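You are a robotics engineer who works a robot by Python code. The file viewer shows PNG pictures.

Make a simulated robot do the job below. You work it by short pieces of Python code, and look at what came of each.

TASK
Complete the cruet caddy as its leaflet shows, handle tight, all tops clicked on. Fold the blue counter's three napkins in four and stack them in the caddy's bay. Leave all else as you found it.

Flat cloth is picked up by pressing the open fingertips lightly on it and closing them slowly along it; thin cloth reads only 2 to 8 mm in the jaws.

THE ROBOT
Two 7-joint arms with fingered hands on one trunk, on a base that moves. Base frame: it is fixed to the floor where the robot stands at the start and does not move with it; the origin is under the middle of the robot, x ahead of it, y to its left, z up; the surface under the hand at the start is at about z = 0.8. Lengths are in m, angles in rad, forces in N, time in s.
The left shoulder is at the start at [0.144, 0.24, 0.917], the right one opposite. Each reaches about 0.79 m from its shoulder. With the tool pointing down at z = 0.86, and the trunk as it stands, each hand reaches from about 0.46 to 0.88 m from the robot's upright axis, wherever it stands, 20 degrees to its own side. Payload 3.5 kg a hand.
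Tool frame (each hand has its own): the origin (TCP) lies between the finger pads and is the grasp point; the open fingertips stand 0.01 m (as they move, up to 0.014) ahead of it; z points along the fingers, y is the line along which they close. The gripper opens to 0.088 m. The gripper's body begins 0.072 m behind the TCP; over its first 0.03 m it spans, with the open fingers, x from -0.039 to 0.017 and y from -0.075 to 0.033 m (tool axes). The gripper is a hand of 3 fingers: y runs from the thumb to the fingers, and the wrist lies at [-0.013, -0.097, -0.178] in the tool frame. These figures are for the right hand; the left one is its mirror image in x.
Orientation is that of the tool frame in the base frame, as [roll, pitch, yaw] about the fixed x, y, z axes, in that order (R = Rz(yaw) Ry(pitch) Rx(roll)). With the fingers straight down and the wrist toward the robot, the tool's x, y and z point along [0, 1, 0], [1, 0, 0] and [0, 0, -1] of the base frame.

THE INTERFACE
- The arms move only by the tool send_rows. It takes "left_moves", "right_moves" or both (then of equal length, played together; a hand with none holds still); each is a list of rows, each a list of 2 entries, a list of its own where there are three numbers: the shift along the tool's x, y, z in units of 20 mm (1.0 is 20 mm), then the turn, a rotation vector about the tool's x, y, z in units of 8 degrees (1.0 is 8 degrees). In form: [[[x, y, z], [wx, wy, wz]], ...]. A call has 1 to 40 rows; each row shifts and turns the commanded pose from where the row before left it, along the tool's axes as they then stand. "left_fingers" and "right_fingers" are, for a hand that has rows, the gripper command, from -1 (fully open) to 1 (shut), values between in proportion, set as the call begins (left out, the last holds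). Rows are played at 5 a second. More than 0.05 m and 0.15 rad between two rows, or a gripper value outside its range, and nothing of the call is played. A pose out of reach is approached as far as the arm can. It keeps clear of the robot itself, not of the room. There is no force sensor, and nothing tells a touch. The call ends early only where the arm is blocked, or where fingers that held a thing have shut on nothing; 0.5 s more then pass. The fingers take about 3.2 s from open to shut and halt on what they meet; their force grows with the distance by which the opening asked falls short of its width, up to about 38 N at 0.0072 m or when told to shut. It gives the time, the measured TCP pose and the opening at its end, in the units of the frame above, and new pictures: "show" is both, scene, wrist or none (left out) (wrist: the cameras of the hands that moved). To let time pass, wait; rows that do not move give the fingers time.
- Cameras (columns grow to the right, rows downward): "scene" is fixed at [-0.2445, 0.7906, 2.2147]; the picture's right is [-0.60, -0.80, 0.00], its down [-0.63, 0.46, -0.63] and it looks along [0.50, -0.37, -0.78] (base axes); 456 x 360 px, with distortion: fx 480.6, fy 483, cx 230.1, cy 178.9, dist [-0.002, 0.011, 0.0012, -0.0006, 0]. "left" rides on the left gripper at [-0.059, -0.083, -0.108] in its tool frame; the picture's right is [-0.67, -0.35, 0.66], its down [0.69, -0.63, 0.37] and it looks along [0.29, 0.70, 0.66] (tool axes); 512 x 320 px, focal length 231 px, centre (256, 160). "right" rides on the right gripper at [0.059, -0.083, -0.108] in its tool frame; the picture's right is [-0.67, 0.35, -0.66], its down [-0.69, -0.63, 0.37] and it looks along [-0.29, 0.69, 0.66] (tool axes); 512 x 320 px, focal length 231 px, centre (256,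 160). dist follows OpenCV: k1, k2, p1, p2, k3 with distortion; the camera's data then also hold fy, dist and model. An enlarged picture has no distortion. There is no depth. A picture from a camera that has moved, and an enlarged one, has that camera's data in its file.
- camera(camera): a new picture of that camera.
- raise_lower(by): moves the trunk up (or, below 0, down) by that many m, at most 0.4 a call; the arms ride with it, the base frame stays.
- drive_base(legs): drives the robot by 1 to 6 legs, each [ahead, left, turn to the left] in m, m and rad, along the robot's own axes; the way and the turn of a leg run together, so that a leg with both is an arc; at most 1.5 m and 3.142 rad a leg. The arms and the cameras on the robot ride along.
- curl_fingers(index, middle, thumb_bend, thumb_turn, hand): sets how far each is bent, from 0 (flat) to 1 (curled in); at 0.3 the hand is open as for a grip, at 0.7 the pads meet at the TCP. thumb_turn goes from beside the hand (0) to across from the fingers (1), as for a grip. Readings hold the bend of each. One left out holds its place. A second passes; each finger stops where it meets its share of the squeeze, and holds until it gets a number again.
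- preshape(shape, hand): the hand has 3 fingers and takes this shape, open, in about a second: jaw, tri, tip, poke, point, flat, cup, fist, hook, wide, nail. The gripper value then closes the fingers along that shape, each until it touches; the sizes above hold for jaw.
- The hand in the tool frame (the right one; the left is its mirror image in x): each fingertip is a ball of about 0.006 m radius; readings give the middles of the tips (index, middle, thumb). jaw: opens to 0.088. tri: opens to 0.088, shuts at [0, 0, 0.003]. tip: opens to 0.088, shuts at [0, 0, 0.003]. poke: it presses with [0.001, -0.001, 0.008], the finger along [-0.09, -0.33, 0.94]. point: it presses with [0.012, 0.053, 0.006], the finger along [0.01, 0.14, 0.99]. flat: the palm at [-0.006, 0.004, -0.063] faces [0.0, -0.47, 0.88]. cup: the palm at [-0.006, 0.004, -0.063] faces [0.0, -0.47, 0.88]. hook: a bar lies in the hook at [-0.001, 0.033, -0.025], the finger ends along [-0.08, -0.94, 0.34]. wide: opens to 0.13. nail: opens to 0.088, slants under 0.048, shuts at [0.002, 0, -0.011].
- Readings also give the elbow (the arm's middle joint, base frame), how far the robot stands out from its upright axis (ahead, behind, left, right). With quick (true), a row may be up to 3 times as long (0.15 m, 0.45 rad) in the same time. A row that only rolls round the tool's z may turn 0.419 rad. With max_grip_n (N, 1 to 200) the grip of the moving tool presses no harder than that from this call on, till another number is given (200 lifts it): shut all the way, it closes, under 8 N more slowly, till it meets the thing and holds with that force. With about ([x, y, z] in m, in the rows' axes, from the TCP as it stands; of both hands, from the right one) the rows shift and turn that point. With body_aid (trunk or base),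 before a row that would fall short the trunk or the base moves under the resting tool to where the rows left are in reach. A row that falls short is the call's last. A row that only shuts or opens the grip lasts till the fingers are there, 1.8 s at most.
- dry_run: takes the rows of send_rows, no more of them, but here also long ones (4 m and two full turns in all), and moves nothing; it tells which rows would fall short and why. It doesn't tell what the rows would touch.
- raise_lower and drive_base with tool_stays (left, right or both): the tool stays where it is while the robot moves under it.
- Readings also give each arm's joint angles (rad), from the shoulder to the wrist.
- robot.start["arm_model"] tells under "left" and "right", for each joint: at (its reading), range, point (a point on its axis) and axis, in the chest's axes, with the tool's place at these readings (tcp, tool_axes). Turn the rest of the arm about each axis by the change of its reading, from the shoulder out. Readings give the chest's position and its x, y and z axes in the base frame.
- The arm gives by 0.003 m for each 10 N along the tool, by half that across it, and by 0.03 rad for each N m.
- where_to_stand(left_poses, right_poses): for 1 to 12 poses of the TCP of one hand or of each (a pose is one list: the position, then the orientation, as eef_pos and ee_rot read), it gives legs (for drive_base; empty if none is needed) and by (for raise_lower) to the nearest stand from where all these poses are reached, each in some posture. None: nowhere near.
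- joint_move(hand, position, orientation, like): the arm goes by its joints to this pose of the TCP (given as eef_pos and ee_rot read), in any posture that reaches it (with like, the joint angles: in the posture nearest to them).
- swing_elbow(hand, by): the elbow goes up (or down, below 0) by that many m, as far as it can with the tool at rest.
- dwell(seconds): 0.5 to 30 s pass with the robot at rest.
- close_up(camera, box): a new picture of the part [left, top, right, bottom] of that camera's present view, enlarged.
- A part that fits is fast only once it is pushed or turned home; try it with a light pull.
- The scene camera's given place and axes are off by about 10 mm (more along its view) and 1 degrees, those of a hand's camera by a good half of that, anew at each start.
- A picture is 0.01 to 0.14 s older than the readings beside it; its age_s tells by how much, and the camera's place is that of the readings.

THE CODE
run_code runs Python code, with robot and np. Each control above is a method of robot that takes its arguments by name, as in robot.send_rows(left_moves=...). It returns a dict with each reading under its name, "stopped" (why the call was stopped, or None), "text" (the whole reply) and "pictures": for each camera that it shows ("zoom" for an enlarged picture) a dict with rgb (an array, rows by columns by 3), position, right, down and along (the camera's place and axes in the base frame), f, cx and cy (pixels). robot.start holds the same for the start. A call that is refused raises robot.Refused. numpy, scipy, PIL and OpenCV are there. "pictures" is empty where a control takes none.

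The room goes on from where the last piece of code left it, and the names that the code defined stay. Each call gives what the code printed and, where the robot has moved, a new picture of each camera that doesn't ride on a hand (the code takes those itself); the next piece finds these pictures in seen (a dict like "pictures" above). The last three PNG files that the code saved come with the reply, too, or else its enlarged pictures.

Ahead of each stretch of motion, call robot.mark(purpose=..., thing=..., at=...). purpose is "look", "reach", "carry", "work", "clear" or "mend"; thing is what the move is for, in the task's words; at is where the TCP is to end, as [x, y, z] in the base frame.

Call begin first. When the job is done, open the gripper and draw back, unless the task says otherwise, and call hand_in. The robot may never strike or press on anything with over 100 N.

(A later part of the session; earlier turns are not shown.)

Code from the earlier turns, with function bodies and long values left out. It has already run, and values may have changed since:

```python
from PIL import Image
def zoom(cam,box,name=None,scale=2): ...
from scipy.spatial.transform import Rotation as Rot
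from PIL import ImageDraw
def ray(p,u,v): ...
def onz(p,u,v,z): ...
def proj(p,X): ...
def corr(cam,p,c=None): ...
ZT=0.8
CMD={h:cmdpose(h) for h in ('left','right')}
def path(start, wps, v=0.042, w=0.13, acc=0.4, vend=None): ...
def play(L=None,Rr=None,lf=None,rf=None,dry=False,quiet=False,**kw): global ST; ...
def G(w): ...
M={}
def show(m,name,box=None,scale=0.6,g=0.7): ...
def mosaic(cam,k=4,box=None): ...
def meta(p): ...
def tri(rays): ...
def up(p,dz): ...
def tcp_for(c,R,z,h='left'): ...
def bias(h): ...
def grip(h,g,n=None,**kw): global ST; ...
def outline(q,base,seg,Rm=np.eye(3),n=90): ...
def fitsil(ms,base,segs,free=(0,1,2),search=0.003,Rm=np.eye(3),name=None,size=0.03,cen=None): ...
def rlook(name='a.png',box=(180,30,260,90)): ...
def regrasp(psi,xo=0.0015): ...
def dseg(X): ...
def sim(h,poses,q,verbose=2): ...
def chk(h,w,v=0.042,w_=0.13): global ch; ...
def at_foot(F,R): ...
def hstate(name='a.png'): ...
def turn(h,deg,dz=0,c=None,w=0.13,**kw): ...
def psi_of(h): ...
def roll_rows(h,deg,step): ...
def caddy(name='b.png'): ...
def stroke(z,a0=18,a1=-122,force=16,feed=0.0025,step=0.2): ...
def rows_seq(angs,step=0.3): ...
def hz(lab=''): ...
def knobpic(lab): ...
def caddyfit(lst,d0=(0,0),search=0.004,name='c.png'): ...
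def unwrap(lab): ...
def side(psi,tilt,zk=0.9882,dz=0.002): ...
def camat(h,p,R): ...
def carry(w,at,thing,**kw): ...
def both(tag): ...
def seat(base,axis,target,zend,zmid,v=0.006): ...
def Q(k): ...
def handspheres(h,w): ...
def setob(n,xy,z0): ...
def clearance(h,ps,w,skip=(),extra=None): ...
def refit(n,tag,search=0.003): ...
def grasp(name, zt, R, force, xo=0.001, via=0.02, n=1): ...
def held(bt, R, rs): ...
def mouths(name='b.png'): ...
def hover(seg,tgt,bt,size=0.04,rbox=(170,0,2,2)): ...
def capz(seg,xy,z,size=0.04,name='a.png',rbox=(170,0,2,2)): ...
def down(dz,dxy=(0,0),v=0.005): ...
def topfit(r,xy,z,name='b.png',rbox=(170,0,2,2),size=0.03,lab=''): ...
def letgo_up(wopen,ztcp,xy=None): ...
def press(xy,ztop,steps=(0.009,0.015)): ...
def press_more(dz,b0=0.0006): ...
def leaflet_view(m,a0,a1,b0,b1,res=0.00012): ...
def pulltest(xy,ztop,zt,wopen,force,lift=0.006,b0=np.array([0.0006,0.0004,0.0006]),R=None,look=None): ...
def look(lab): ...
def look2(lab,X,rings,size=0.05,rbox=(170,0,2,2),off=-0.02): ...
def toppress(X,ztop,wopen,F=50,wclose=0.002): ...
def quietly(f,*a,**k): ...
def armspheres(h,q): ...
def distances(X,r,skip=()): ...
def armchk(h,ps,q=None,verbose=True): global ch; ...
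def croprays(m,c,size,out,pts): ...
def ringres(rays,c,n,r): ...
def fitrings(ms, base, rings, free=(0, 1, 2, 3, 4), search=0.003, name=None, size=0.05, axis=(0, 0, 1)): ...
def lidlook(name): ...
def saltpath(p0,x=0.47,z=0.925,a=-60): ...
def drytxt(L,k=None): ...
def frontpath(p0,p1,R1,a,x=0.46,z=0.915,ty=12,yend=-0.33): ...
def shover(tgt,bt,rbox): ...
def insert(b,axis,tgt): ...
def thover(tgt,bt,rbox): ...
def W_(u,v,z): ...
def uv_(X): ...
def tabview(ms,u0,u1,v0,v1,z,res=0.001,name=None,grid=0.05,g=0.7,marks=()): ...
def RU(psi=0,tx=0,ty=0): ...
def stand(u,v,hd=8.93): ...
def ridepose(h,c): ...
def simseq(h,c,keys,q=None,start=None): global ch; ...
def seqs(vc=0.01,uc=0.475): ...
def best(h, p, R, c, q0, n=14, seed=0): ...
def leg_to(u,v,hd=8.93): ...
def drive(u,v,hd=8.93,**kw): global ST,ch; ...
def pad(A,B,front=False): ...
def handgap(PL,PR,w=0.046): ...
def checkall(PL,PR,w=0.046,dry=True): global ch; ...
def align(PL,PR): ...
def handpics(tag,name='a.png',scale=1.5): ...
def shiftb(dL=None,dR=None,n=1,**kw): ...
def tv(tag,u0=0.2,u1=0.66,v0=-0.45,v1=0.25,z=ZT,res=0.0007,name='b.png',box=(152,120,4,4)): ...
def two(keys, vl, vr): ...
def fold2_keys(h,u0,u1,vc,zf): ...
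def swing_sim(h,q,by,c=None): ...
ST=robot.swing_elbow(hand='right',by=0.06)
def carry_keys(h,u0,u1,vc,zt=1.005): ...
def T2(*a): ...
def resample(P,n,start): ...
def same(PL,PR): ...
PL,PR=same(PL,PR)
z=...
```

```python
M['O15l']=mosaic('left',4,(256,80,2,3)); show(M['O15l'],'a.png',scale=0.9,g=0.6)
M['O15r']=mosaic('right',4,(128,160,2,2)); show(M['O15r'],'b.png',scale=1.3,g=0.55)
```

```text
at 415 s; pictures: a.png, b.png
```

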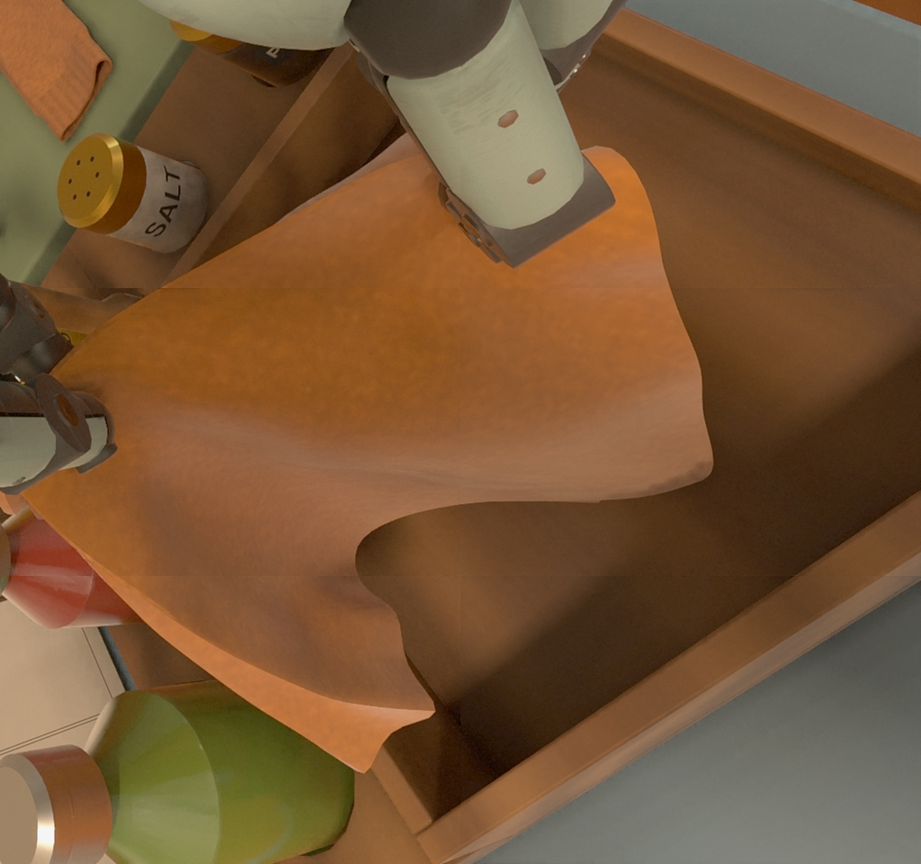

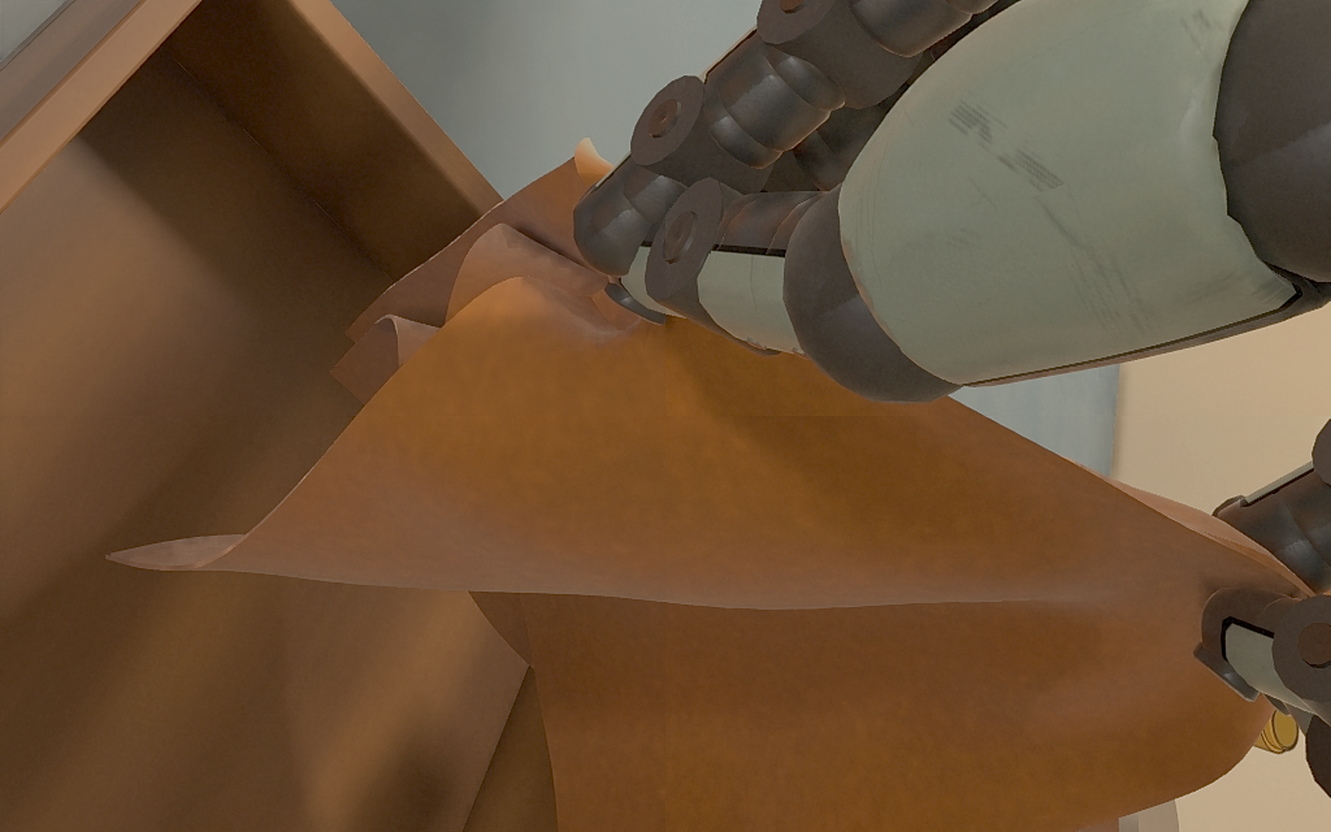

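```python
T2(('O14',597,507,2.2),('O15r',390,318,1.3))
T2(('O14',597,507,2.2),('O15r',330,372,1.3))
T2(('O14',425,596,2.2),('O15r',346,335,1.3))
T2(('O14',425,596,2.2),('O15l',710,470,0.9))
T2(('O14',680,408,2.2),('O15r',585,140,1.3))
T2(('O14',725,375,2.2),('O15r',515,278,1.3))
T2(('O14',680,408,2.2),('O15l',625,158,0.9))
def epi(k1,x,y,s,k2,s2,name,d=(0.1,0.3),g=0.55):
    o,dd=ray(corr(M[k1]['cam'],meta(M[k1])),x/s,y/s); q=corr(M[k2]['cam'],meta(M[k2]))
    im=Image.fromarray((255*(M[k2]['rgb']/255.)**g).astype(np.uint8)); im=im.resize((int(im.width*s2),int(im.height*s2)),Image.LANCZOS); D=ImageDraw.Draw(im)
    for t in np.arange(d[0],d[1],0.02):
        X=o+dd*t; p=proj(q,X)*s2; D.ellipse([p[0]-2,p[1]-2,p[0]+2,p[1]+2],fill=(0,255,255)); D.text((p[0]+3,p[1]),'%.3f %.3f %.3f'%tuple(uv_(X)),fill=(255,255,255))
    im.save(name)
epi('O15r',390,318,1.3,'O14',2.2,'a.png',d=(0.14,0.28))
```

```text
[ 0.324 -0.239  0.892] [0.0038 0.0038]
[ 0.326 -0.248  0.881] [0.0032 0.0032]
[ 0.354 -0.218  0.836] [0.0002 0.0002]
[ 0.351 -0.212  0.843] [0.0004 0.0004]
[ 0.304 -0.235  0.952] [0.0007 0.0007]
[ 0.305 -0.257  0.95 ] [0.0007 0.0007]
[ 0.304 -0.229  0.958] [0.0013 0.0013]
at 415 s; pictures: a.png
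```

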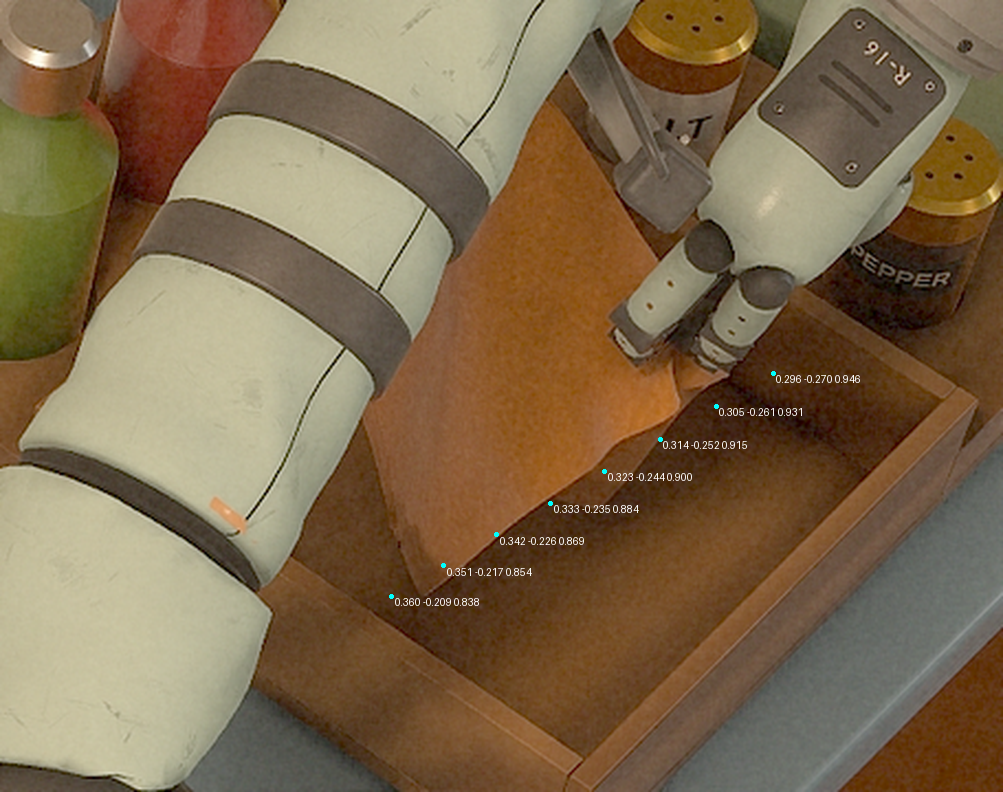

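```python
PR=path(CMD['right'],[(W_(0.322,-0.246,0.948),RU(90,0,-20),0.02,0.012),(W_(0.337,-0.245,0.937),RU(90,0,-28),0,0.012)])
PL=[CMD['left']]*len(PR)
if checkall(PL,PR,0.0) and handgap(PL,PR,0.05)>0.008:
    play(None,PR)
    z=zoom('scene',(300,135,365,200)); z=dict(z); z['cam']='scene'; M['O16']=z; show(z,'c.png',scale=2.2)
    M['O16l']=mosaic('left',4,(256,80,2,3)); show(M['O16l'],'a.png',scale=0.9,g=0.6)
    M['O16r']=mosaic('right',4,(128,160,2,2)); show(M['O16r'],'b.png',scale=1.3,g=0.55)
```

```text
clearance mm {}
arm: ik err 0.000 end elbow [0.262 0.137 1.057] q [ 2.3   0.75 -1.    1.48  2.29 -1.58  0.17] {}
clearance mm {}
arm: ik err 0.000 end elbow [ 0.311 -0.572  1.018] q [ 2.04  1.3  -0.92  2.22  2.06 -1.31  0.17] {}
hand gap mm 20 at 0
8 rows; ['every row is in reach']
hand gap mm 20 at 0
t 417.0 stopped None
right [ 0.3707 -0.1898  0.9375] psi 99.2 w 0.0 meas-cmd [-0.2 -0.1  0.5] [0.16 0.12 0.25] q [2.044, 1.307, -0.908, 2.227, 2.077, -1.318, 0.173] el [0.308, -0.572, 1.02]
at 418 s; pictures: scene, c.png, a.png, b.png
```

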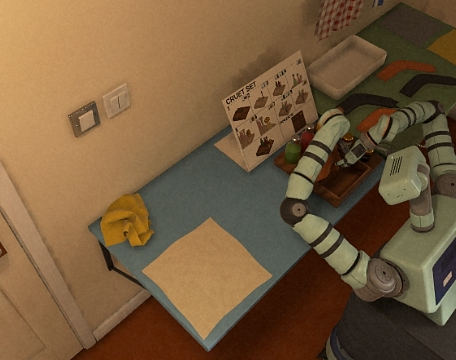

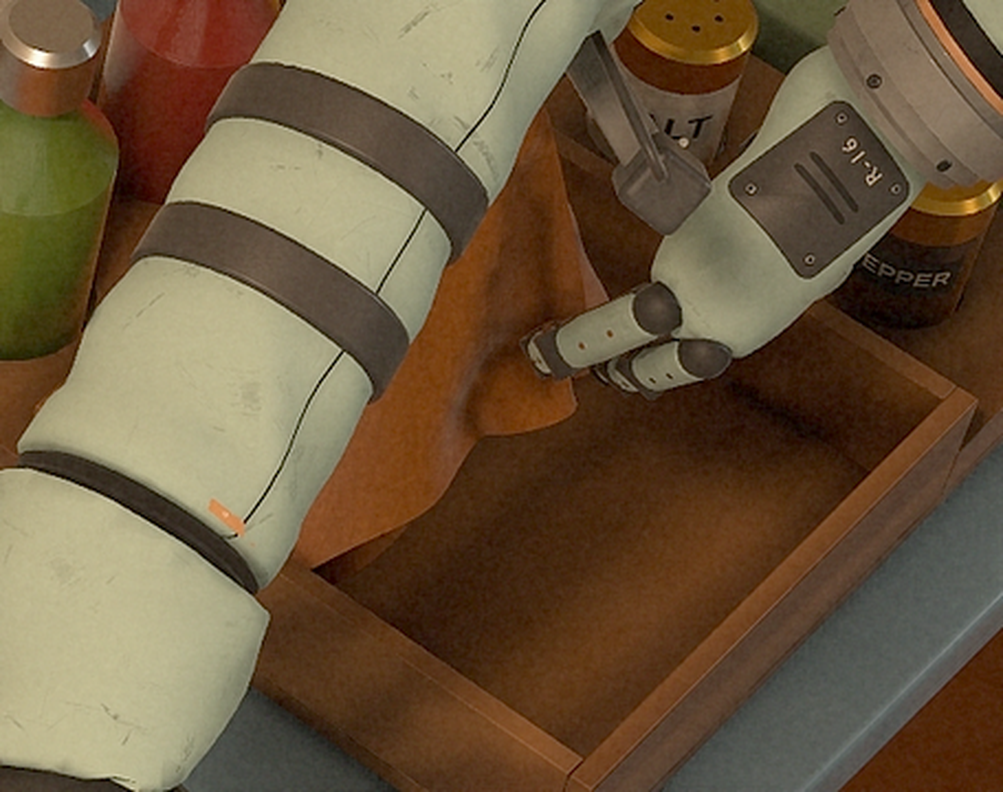

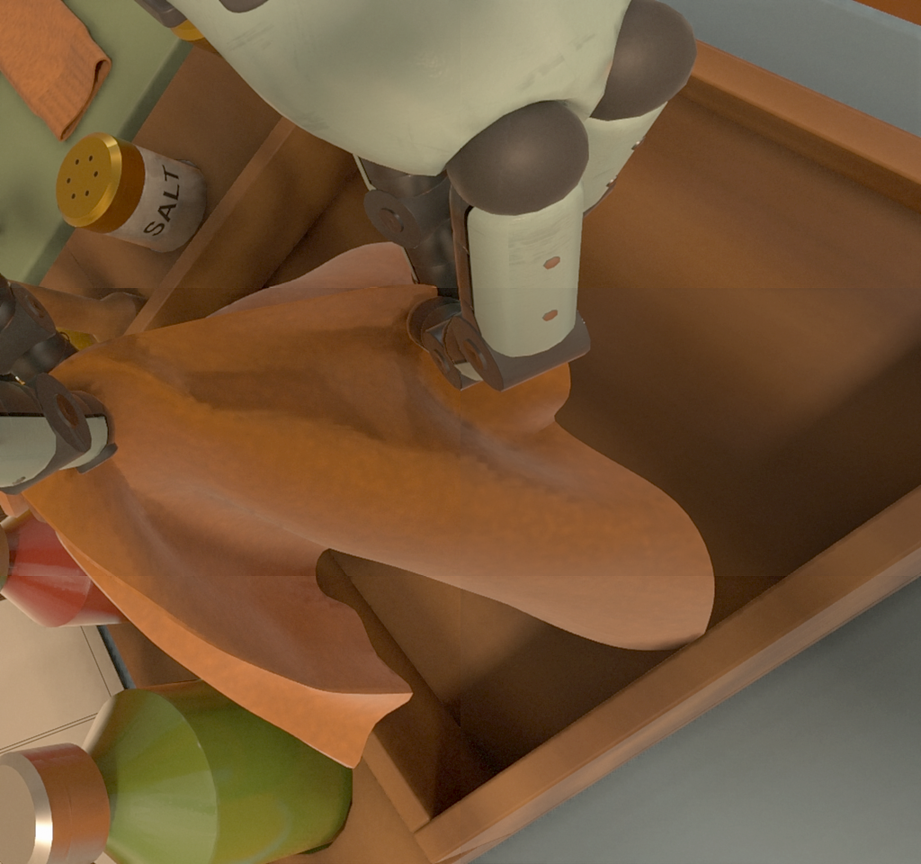

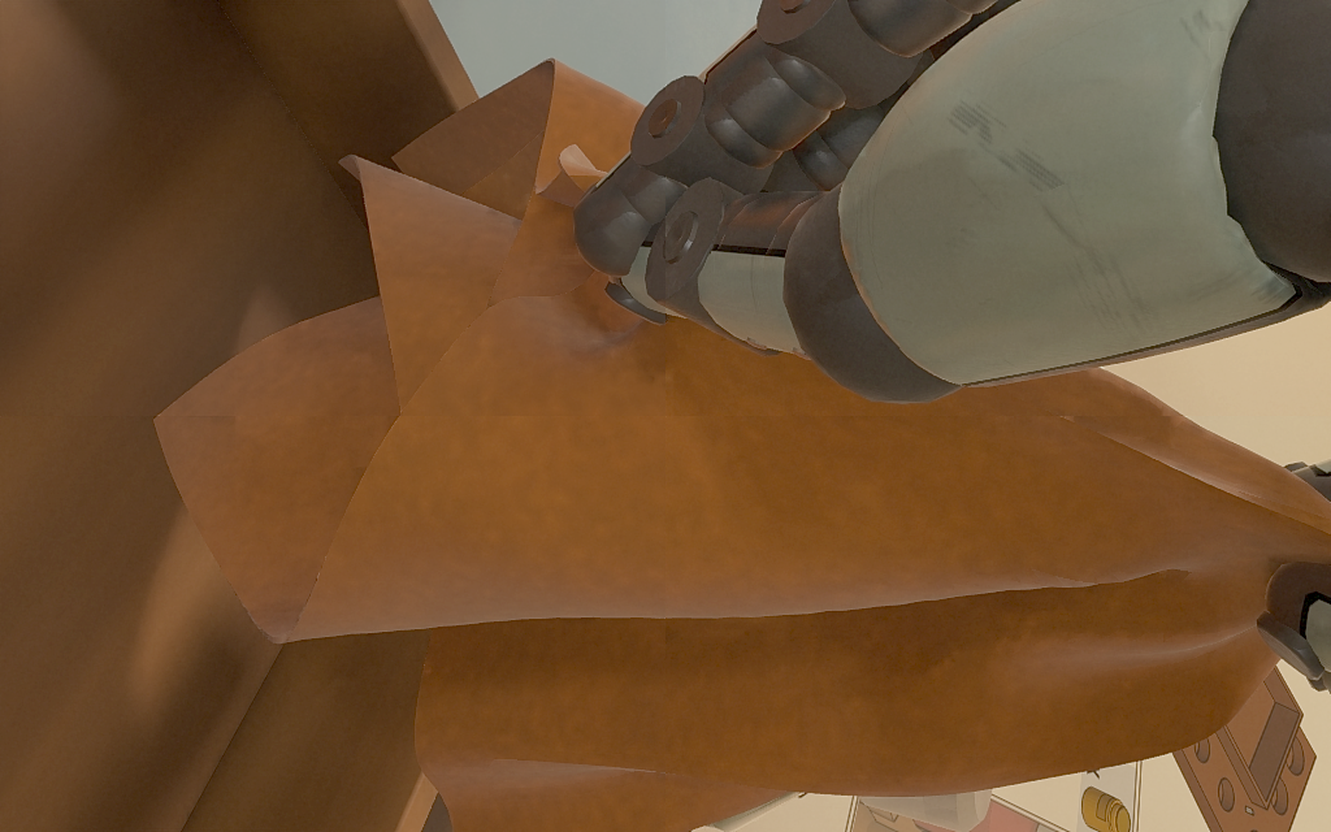

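```python
epi('O16r',350,158,1.3,'O16',2.2,'a.png',d=(0.14,0.28))
epi('O16r',350,158,1.3,'O16l',0.9,'b.png',d=(0.14,0.28))
epi('O16r',157,418,1.3,'O16',2.2,'c.png',d=(0.14,0.28))
print(uv_(CMD['left'][0]),uv_(CMD['right'][0]))
```

```text
[ 0.39  -0.247  1.012] [ 0.337 -0.245  0.937]
at 418 s; pictures: a.png, b.png, c.png
```

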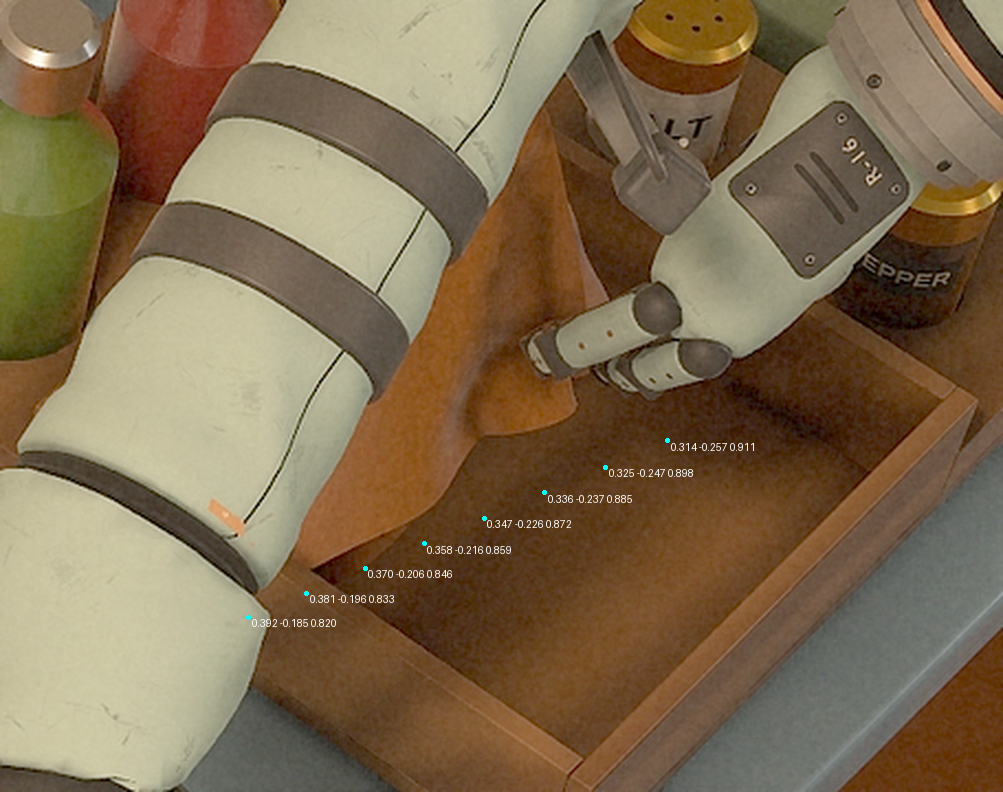

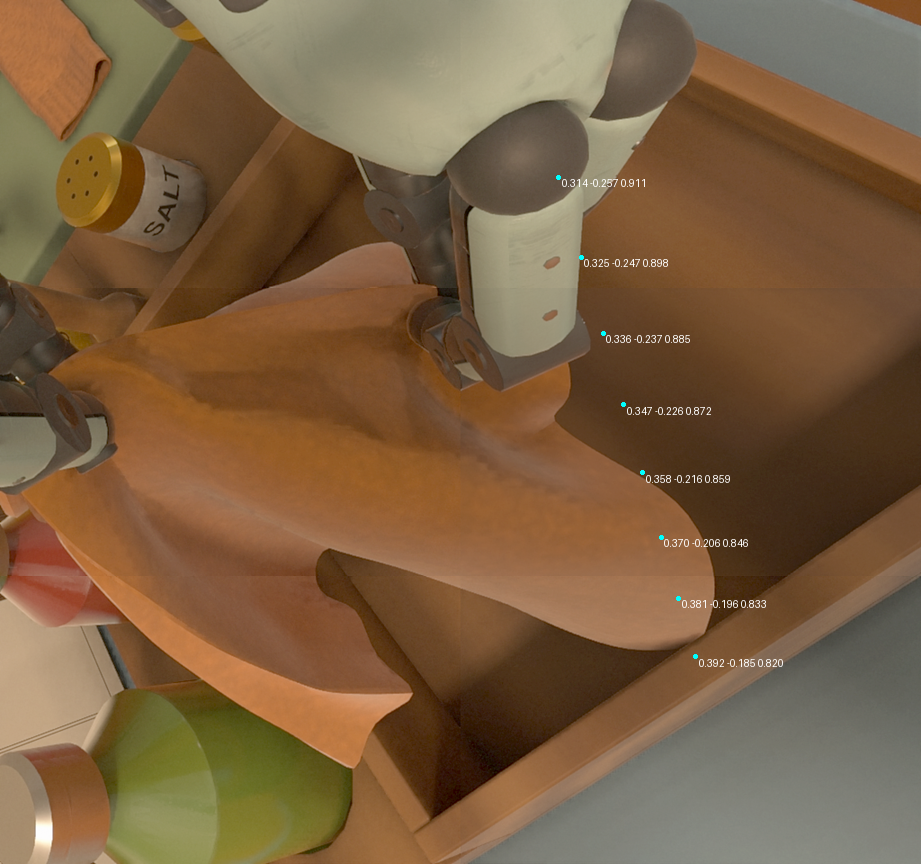

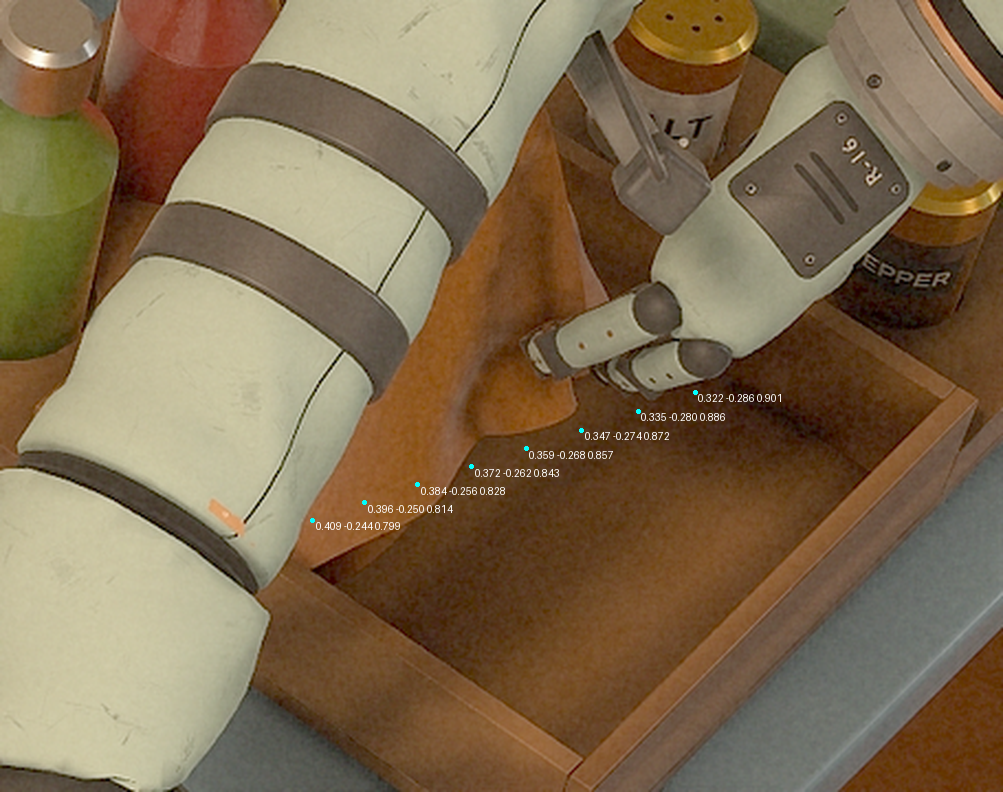

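```python
PR=path(CMD['right'],[(W_(0.313,-0.243,0.975),RU(90,0,-12),0.03,0.015),(W_(0.325,-0.235,1.03),RU(90,0,0),0,0.018)])
PL=path(CMD['left'],[(W_(0.395,-0.245,1.016),RU(-90,0,10),0.01,0.015),(W_(0.416,-0.235,1.02),RU(-90,0,0),0,0.012)])
PL,PR=same(PL,PR); print([round(float(np.linalg.norm(a[0]-b[0])),3) for a,b in zip(PL,PR)])
# keep the distance of the two pinches
for i,(a,b) in enumerate(zip(PL,PR)):
    d=b[0]-a[0]; PR[i]=(a[0]+d/np.linalg.norm(d)*0.0915,b[1])
if checkall(PL,PR,0.0):
    play(PL,PR)
    z=zoom('scene',(296,130,366,200)); z=dict(z); z['cam']='scene'; M['O17']=z; show(z,'c.png',scale=2.2)
    M['O17l']=mosaic('left',4,(256,80,2,3)); show(M['O17l'],'a.png',scale=0.9,g=0.6)
    M['O17r']=mosaic('right',4,(128,160,2,2)); show(M['O17r'],'b.png',scale=1.1,g=0.55)
```

```text
[0.092, 0.091, 0.092, 0.094, 0.096, 0.097, 0.096, 0.094, 0.091, 0.091, 0.092]
clearance mm {}
arm: ik err 0.000 end elbow [0.269 0.11  1.058] q [ 2.32  0.66 -1.01  1.11  2.6  -1.79  0.12] {}
clearance mm {}
arm: ik err 0.000 end elbow [ 0.322 -0.517  1.066] q [ 2.3   1.13 -1.02  1.69  2.77 -1.7   0.24] {}
hand gap mm 29 at 0
11 rows; ['every row is in reach']
t 420.5 stopped None
left [ 0.4463 -0.1682  1.0202] psi -81.1 w 0.0 meas-cmd [-1.1 -0.6  0.2] [-0.02 -0.12 -0.05] q [2.332, 0.661, -1.009, 1.131, 2.597, -1.791, 0.136] el [0.267, 0.112, 1.06]
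right [ 0.3578 -0.182   1.0302] psi 99.1 w 0.0 meas-cmd [ 0.2 -0.3  0.2] [0.2  0.03 0.16] q [2.302, 1.14, -0.997, 1.703, 2.777, -1.709, 0.251] el [0.319, -0.518, 1.068]
at 422 s; pictures: scene, c.png, a.png, b.png
```

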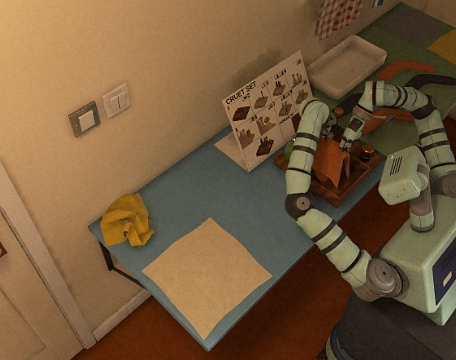

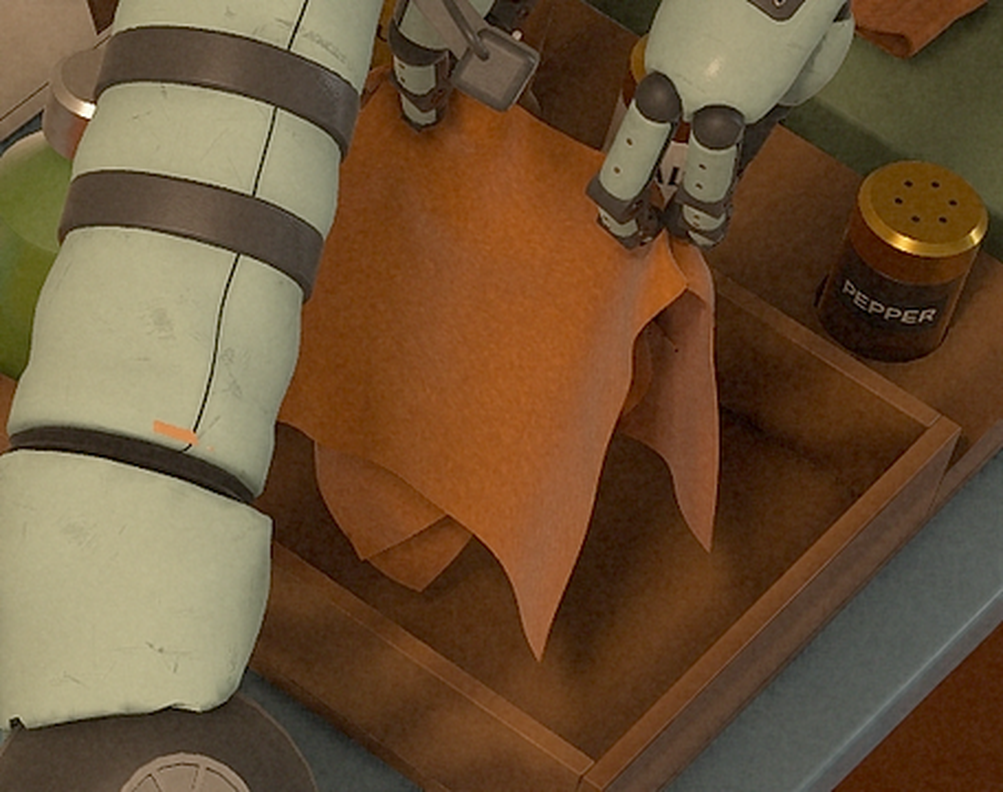

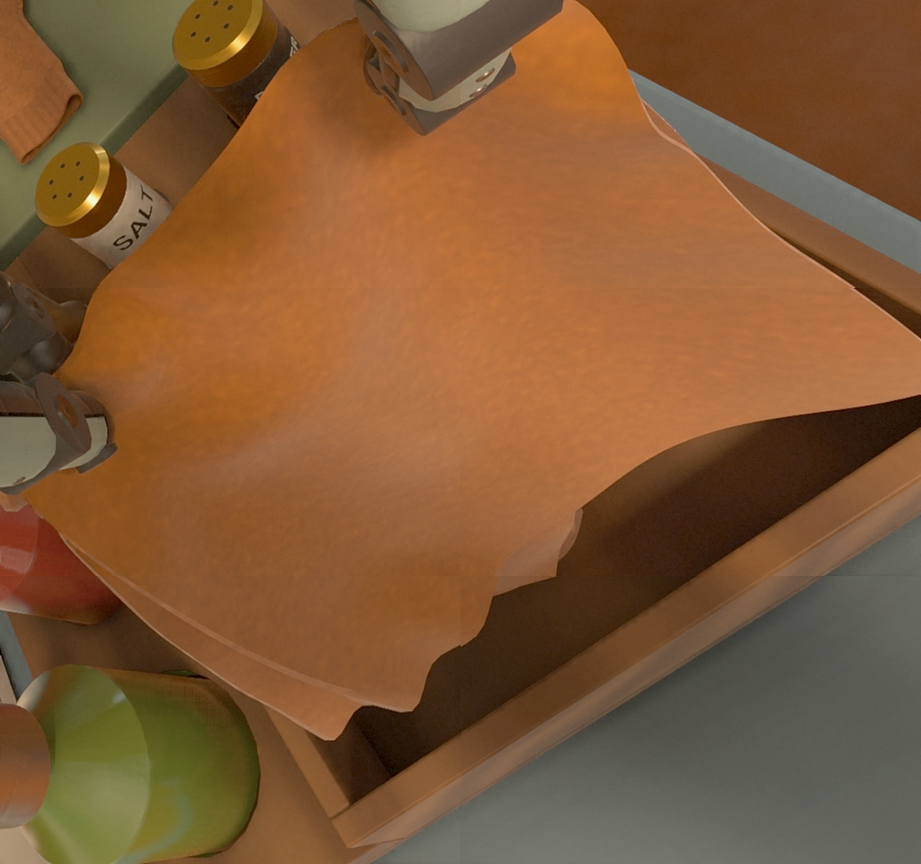

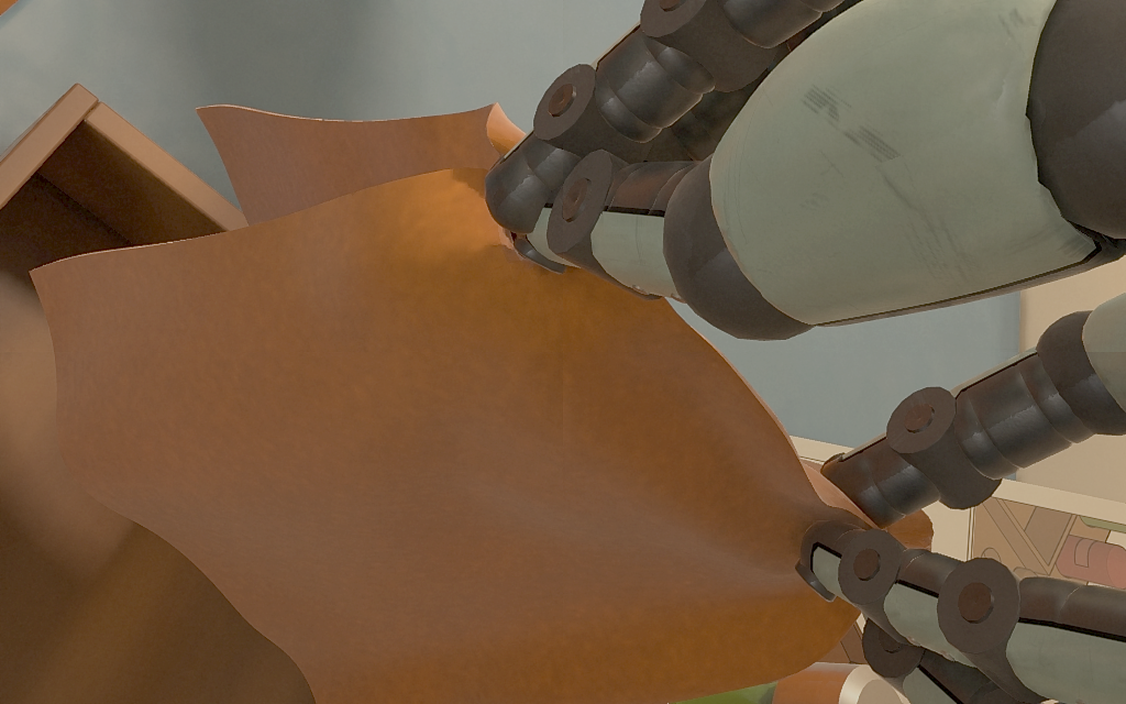

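```python
robot.mark(purpose='mend',thing='orange napkin, back to the counter to fold anew',at=[float(a) for a in W_(0.466,0.05,0.828)])
keys=[(0.355,-0.14,1.03,0.05,0.028),(0.375,-0.065,0.95,0.03,0.024),(0.375,0.035,0.848,0.02,0.02),(0.375,0.05,0.828,0,0.014)]
PR=path(CMD['right'],[(W_(u,v,z),RU(90),b,s) for u,v,z,b,s in keys])
PL=[(p+W_(0.091,0,-0.01*max(0,1-i/6)),RU(-90)) for i,(p,R) in enumerate(PR)]
if checkall(PL,PR,0.03):
    play(PL,PR)
    handpics('O18'); tv('O18',0.25,0.6,-0.22,0.22,z=ZT+0.004,res=0.0005,name='b.png')
```

```text
clearance mm {}
arm: ik err 0.000 end elbow [0.181 0.292 0.935] q [ 1.65  1.22 -0.83  1.38  2.62 -1.79 -0.44] {}
clearance mm {}
arm: ik err 0.000 end elbow [ 0.337 -0.266  0.971] q [ 2.16  0.23 -1.22  1.09  2.14 -1.25  0.07] {}
hand gap mm 36 at 7
18 rows; ['every row is in reach']
t 426.6 stopped None
left [0.4519 0.1218 0.828 ] psi -81.1 w 0.0 meas-cmd [-0.7  0.1  0. ] [ 0.17  0.26 -0.05] q [1.67, 1.241, -0.862, 1.408, 2.628, -1.773, -0.433] el [0.177, 0.295, 0.94]
right [0.363  0.1088 0.8277] psi 99.1 w 0.0 meas-cmd [ 0.3  1.2 -0.3] [0.01 0.12 0.16] q [2.171, 0.251, -1.222, 1.117, 2.142, -1.241, 0.082] el [0.337, -0.268, 0.976]
at 429 s; pictures: scene, a.png, b.png
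```

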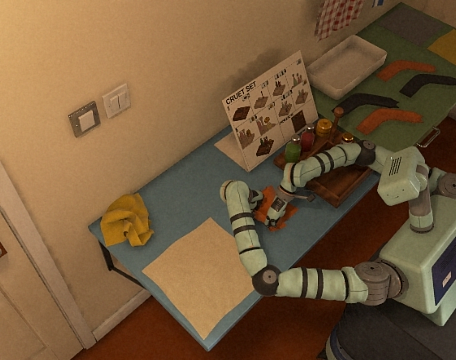

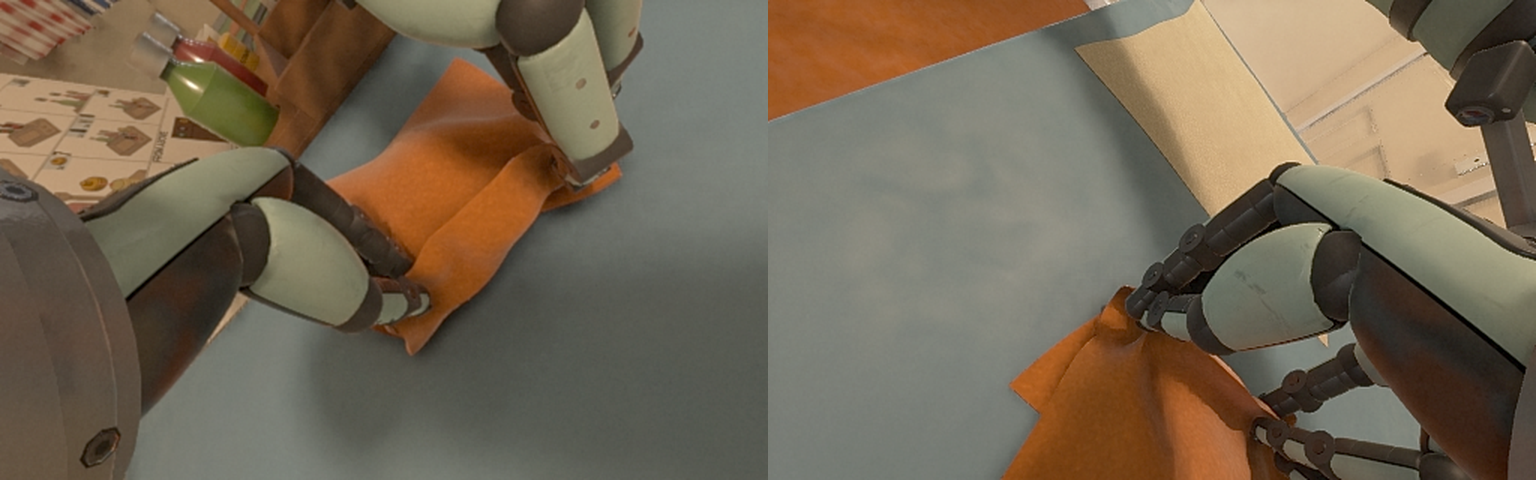

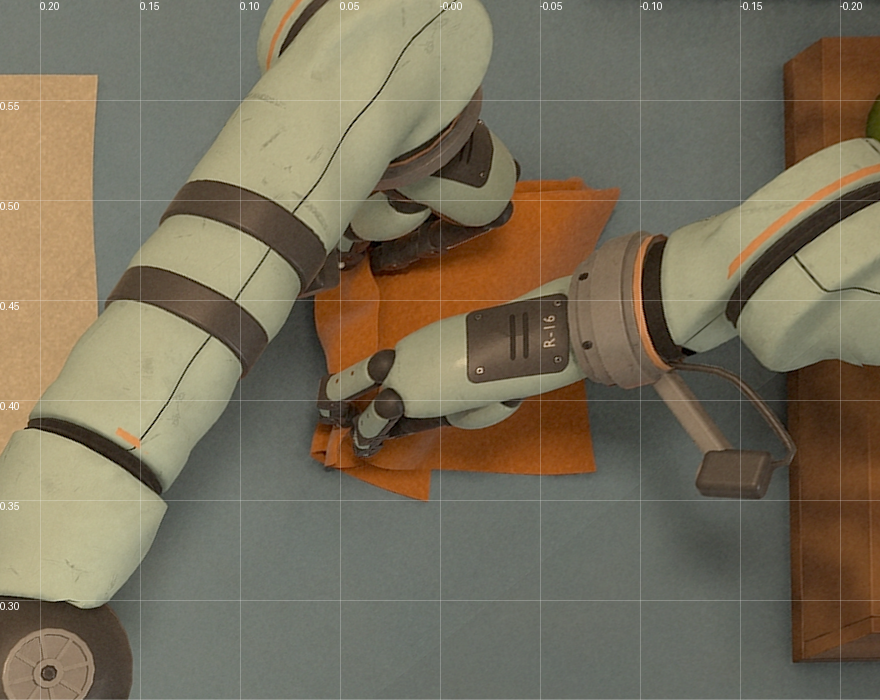

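```python
play([CMD['left']],[CMD['right']],lf=G(0.024),rf=G(0.024),quiet=True)
robot.mark(purpose='reach',thing='orange napkin, two corners',at=[float(a) for a in W_(0.385,-0.055,0.81)])
PR=path(CMD['right'],[(W_(0.375,0.045,0.865),RU(88),0.025,0.025),(W_(0.385,-0.055,0.865),RU(10),0,0.035)])
PL=path(CMD['left'],[(W_(0.466,0.055,0.865),RU(-90),0.025,0.025),(W_(0.42,0.13,0.885),RU(-90),0,0.03)])
if checkall(PL,PR,0.024):
    play(PL,PR)
    handpics('O19'); tv('O19',0.25,0.6,-0.22,0.22,z=ZT+0.004,res=0.0005,name='b.png')
```

```text
clearance mm {}
arm: ik err 0.000 end elbow [0.133 0.324 0.944] q [ 1.52  1.39 -0.56  1.43  2.83 -2.1  -0.29] {}
clearance mm {}
arm: ik err 0.000 end elbow [ 0.297 -0.314  1.123] q [ 2.67  0.49 -1.77  1.63  1.93 -1.34  1.96] {}
hand gap mm 12 at 3
16 rows; ['every row is in reach']
t 436.5 stopped None
left [0.3947 0.1939 0.8852] psi -81.1 w 0.0242 meas-cmd [-0.   0.3  0.2] [-0.04  0.11 -0.05] q [1.607, 1.457, -0.717, 1.447, 2.861, -2.002, -0.377] el [0.121, 0.326, 0.965]
right [0.3892 0.0056 0.8643] psi 18.9 w 0.0242 meas-cmd [ 0.3  0.2 -0.7] [-0.1   0.3  -0.01] q [2.686, 0.492, -1.777, 1.644, 1.943, -1.33, 1.957] el [0.291, -0.316, 1.129]
at 436 s; pictures: scene, a.png, b.png
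```

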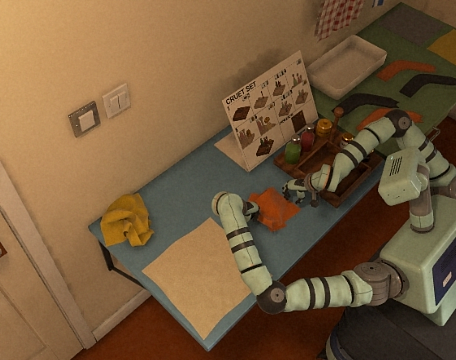

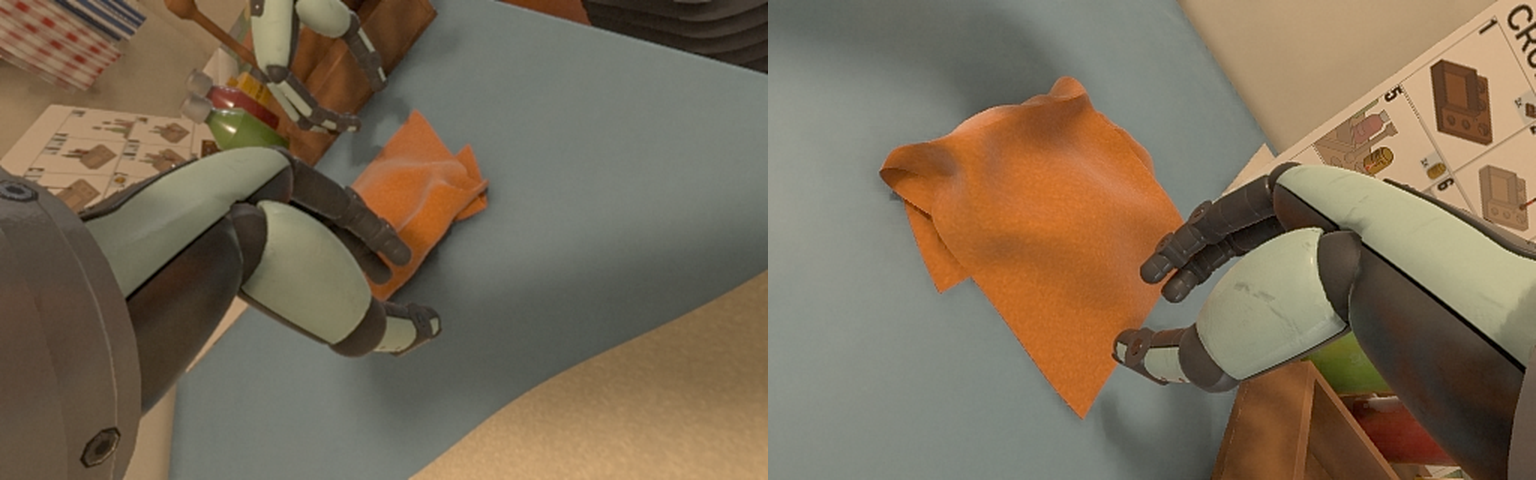

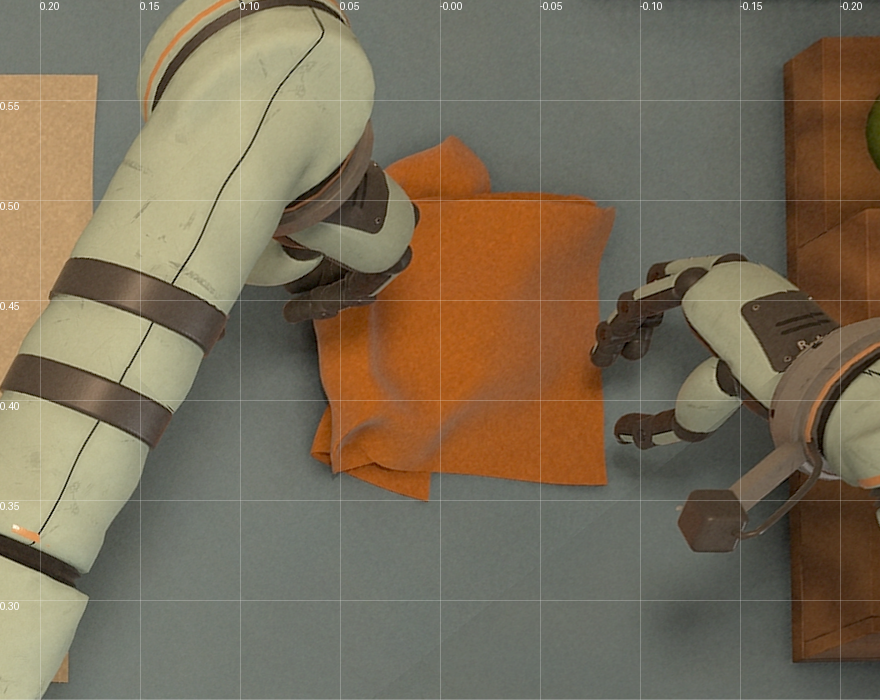

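```python
q=corr('right',meta(M['O19r'])); print(uv_(onz(q,(1083-768)/1.5,419/1.5,ZT+0.002)).round(3),uv_(onz(q,(941-768)/1.5,293/1.5,ZT+0.002)).round(3))
ZP=ZT+0.0072
def down_to(h,u,v,R,z=None,via=(),zs=0.04):
    z=ZP if z is None else z
    return path(CMD[h],list(via)+[(W_(u,v,z+zs),R,0.02,0.035),(W_(u,v,z+0.01),R,0,0.02),(W_(u,v,z),R,0,0.006)])
PR=down_to('right',0.381,-0.061,RU(0),zs=0.03)
play(None,PR)
play(None,[CMD['right']],rf=1,max_grip_n=15); print(ST['right_fingertips'])
handpics('O20')
```

```text
[ 0.359 -0.085  0.804] [0.351 0.004 0.804]
t 438.0 stopped None
right [ 0.3861 -0.0009  0.8103] psi 9.2 w 0.0244 meas-cmd [0.2 0.2 1.5] [0.17 0.   0.25] q [2.674, 0.4, -1.88, 1.676, 1.892, -1.326, 2.231] el [0.289, -0.29, 1.117]
t 439.8 stopped None
right [ 0.386  -0.0005  0.8105] psi 9.2 w 0.0 meas-cmd [0.1 0.6 1.7] [0.16 0.12 0.25] q [2.672, 0.4, -1.878, 1.674, 1.895, -1.326, 2.227] el [0.29, -0.29, 1.117]
[[0.0029, 0.0023, 0.0044], [-0.0093, 0.0019, 0.003], [-0.0007, -0.0067, 0.0031]]
at 440 s; pictures: scene, a.png
```

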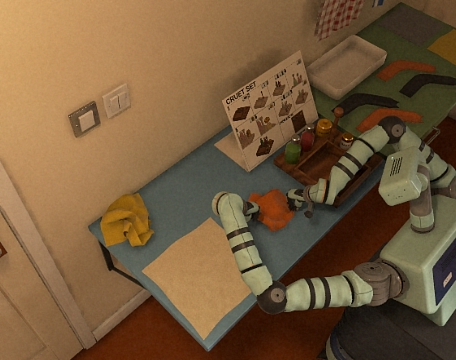

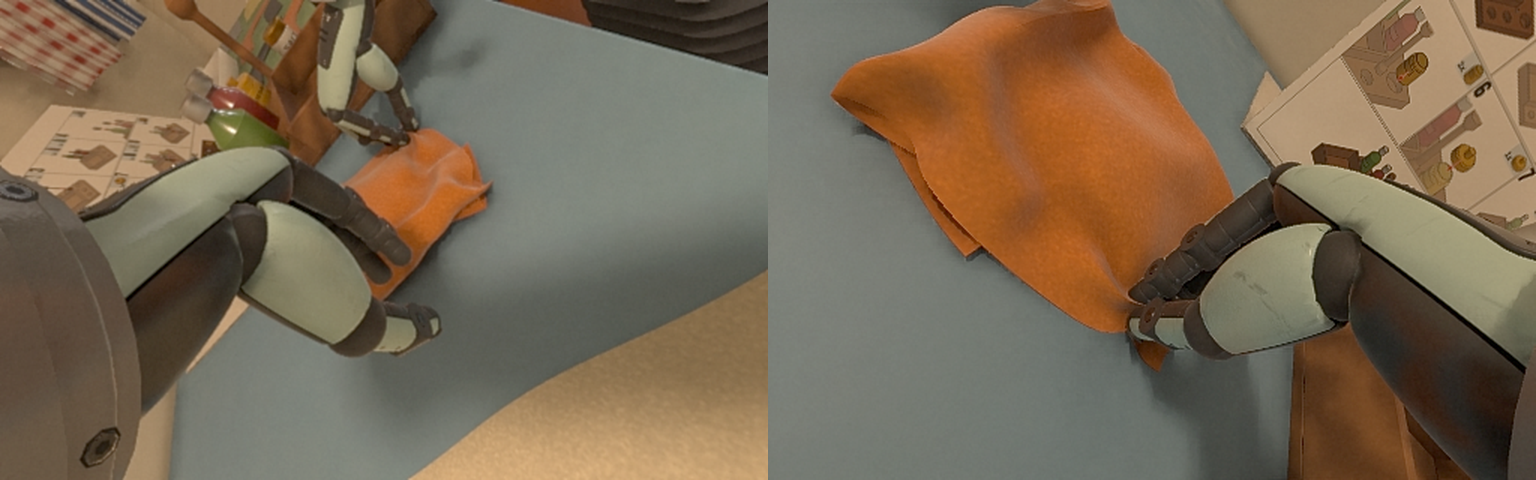

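```python
PR=path(CMD['right'],[(W_(0.395,-0.06,0.84),RU(8),0.02,0.018),(W_(0.468,-0.04,0.855),RU(45),0,0.025)])
PL=path(CMD['left'],[(W_(0.385,0.075,0.87),RU(-100),0,0.02)])
PL,PR=align(PL,PR)
if checkall(PL,PR,0.02):
    play(PL,PR)
    handpics('O21'); tv('O21',0.25,0.6,-0.22,0.22,z=ZT+0.002,res=0.0005,name='b.png')
```

```text
clearance mm {}
arm: ik err 0.000 end elbow [0.132 0.324 0.943] q [ 1.52  1.39 -0.62  1.63  2.84 -1.98 -0.35] {}
clearance mm {}
arm: ik err 0.000 end elbow [ 0.346 -0.33   1.039] q [ 2.33  0.51 -1.53  1.28  1.91 -1.1   0.87] {}
hand gap mm 79 at 10
12 rows; ['every row is in reach']
t 442.8 stopped None
left [0.3684 0.1342 0.8708] psi -91.0 w 0.0242 meas-cmd [-0.3  0.4  0.8] [ 0.32 -0.01  0.1 ] q [1.567, 1.433, -0.691, 1.66, 2.85, -1.932, -0.384] el [0.125, 0.326, 0.956]
right [0.469  0.0337 0.855 ] psi 53.8 w 0.0 meas-cmd [0.5 0.6 0. ] [ 0.07 -0.05 -0.12] q [2.339, 0.52, -1.517, 1.3, 1.897, -1.115, 0.899] el [0.345, -0.333, 1.042]
at 443 s; pictures: scene, a.png, b.png
```

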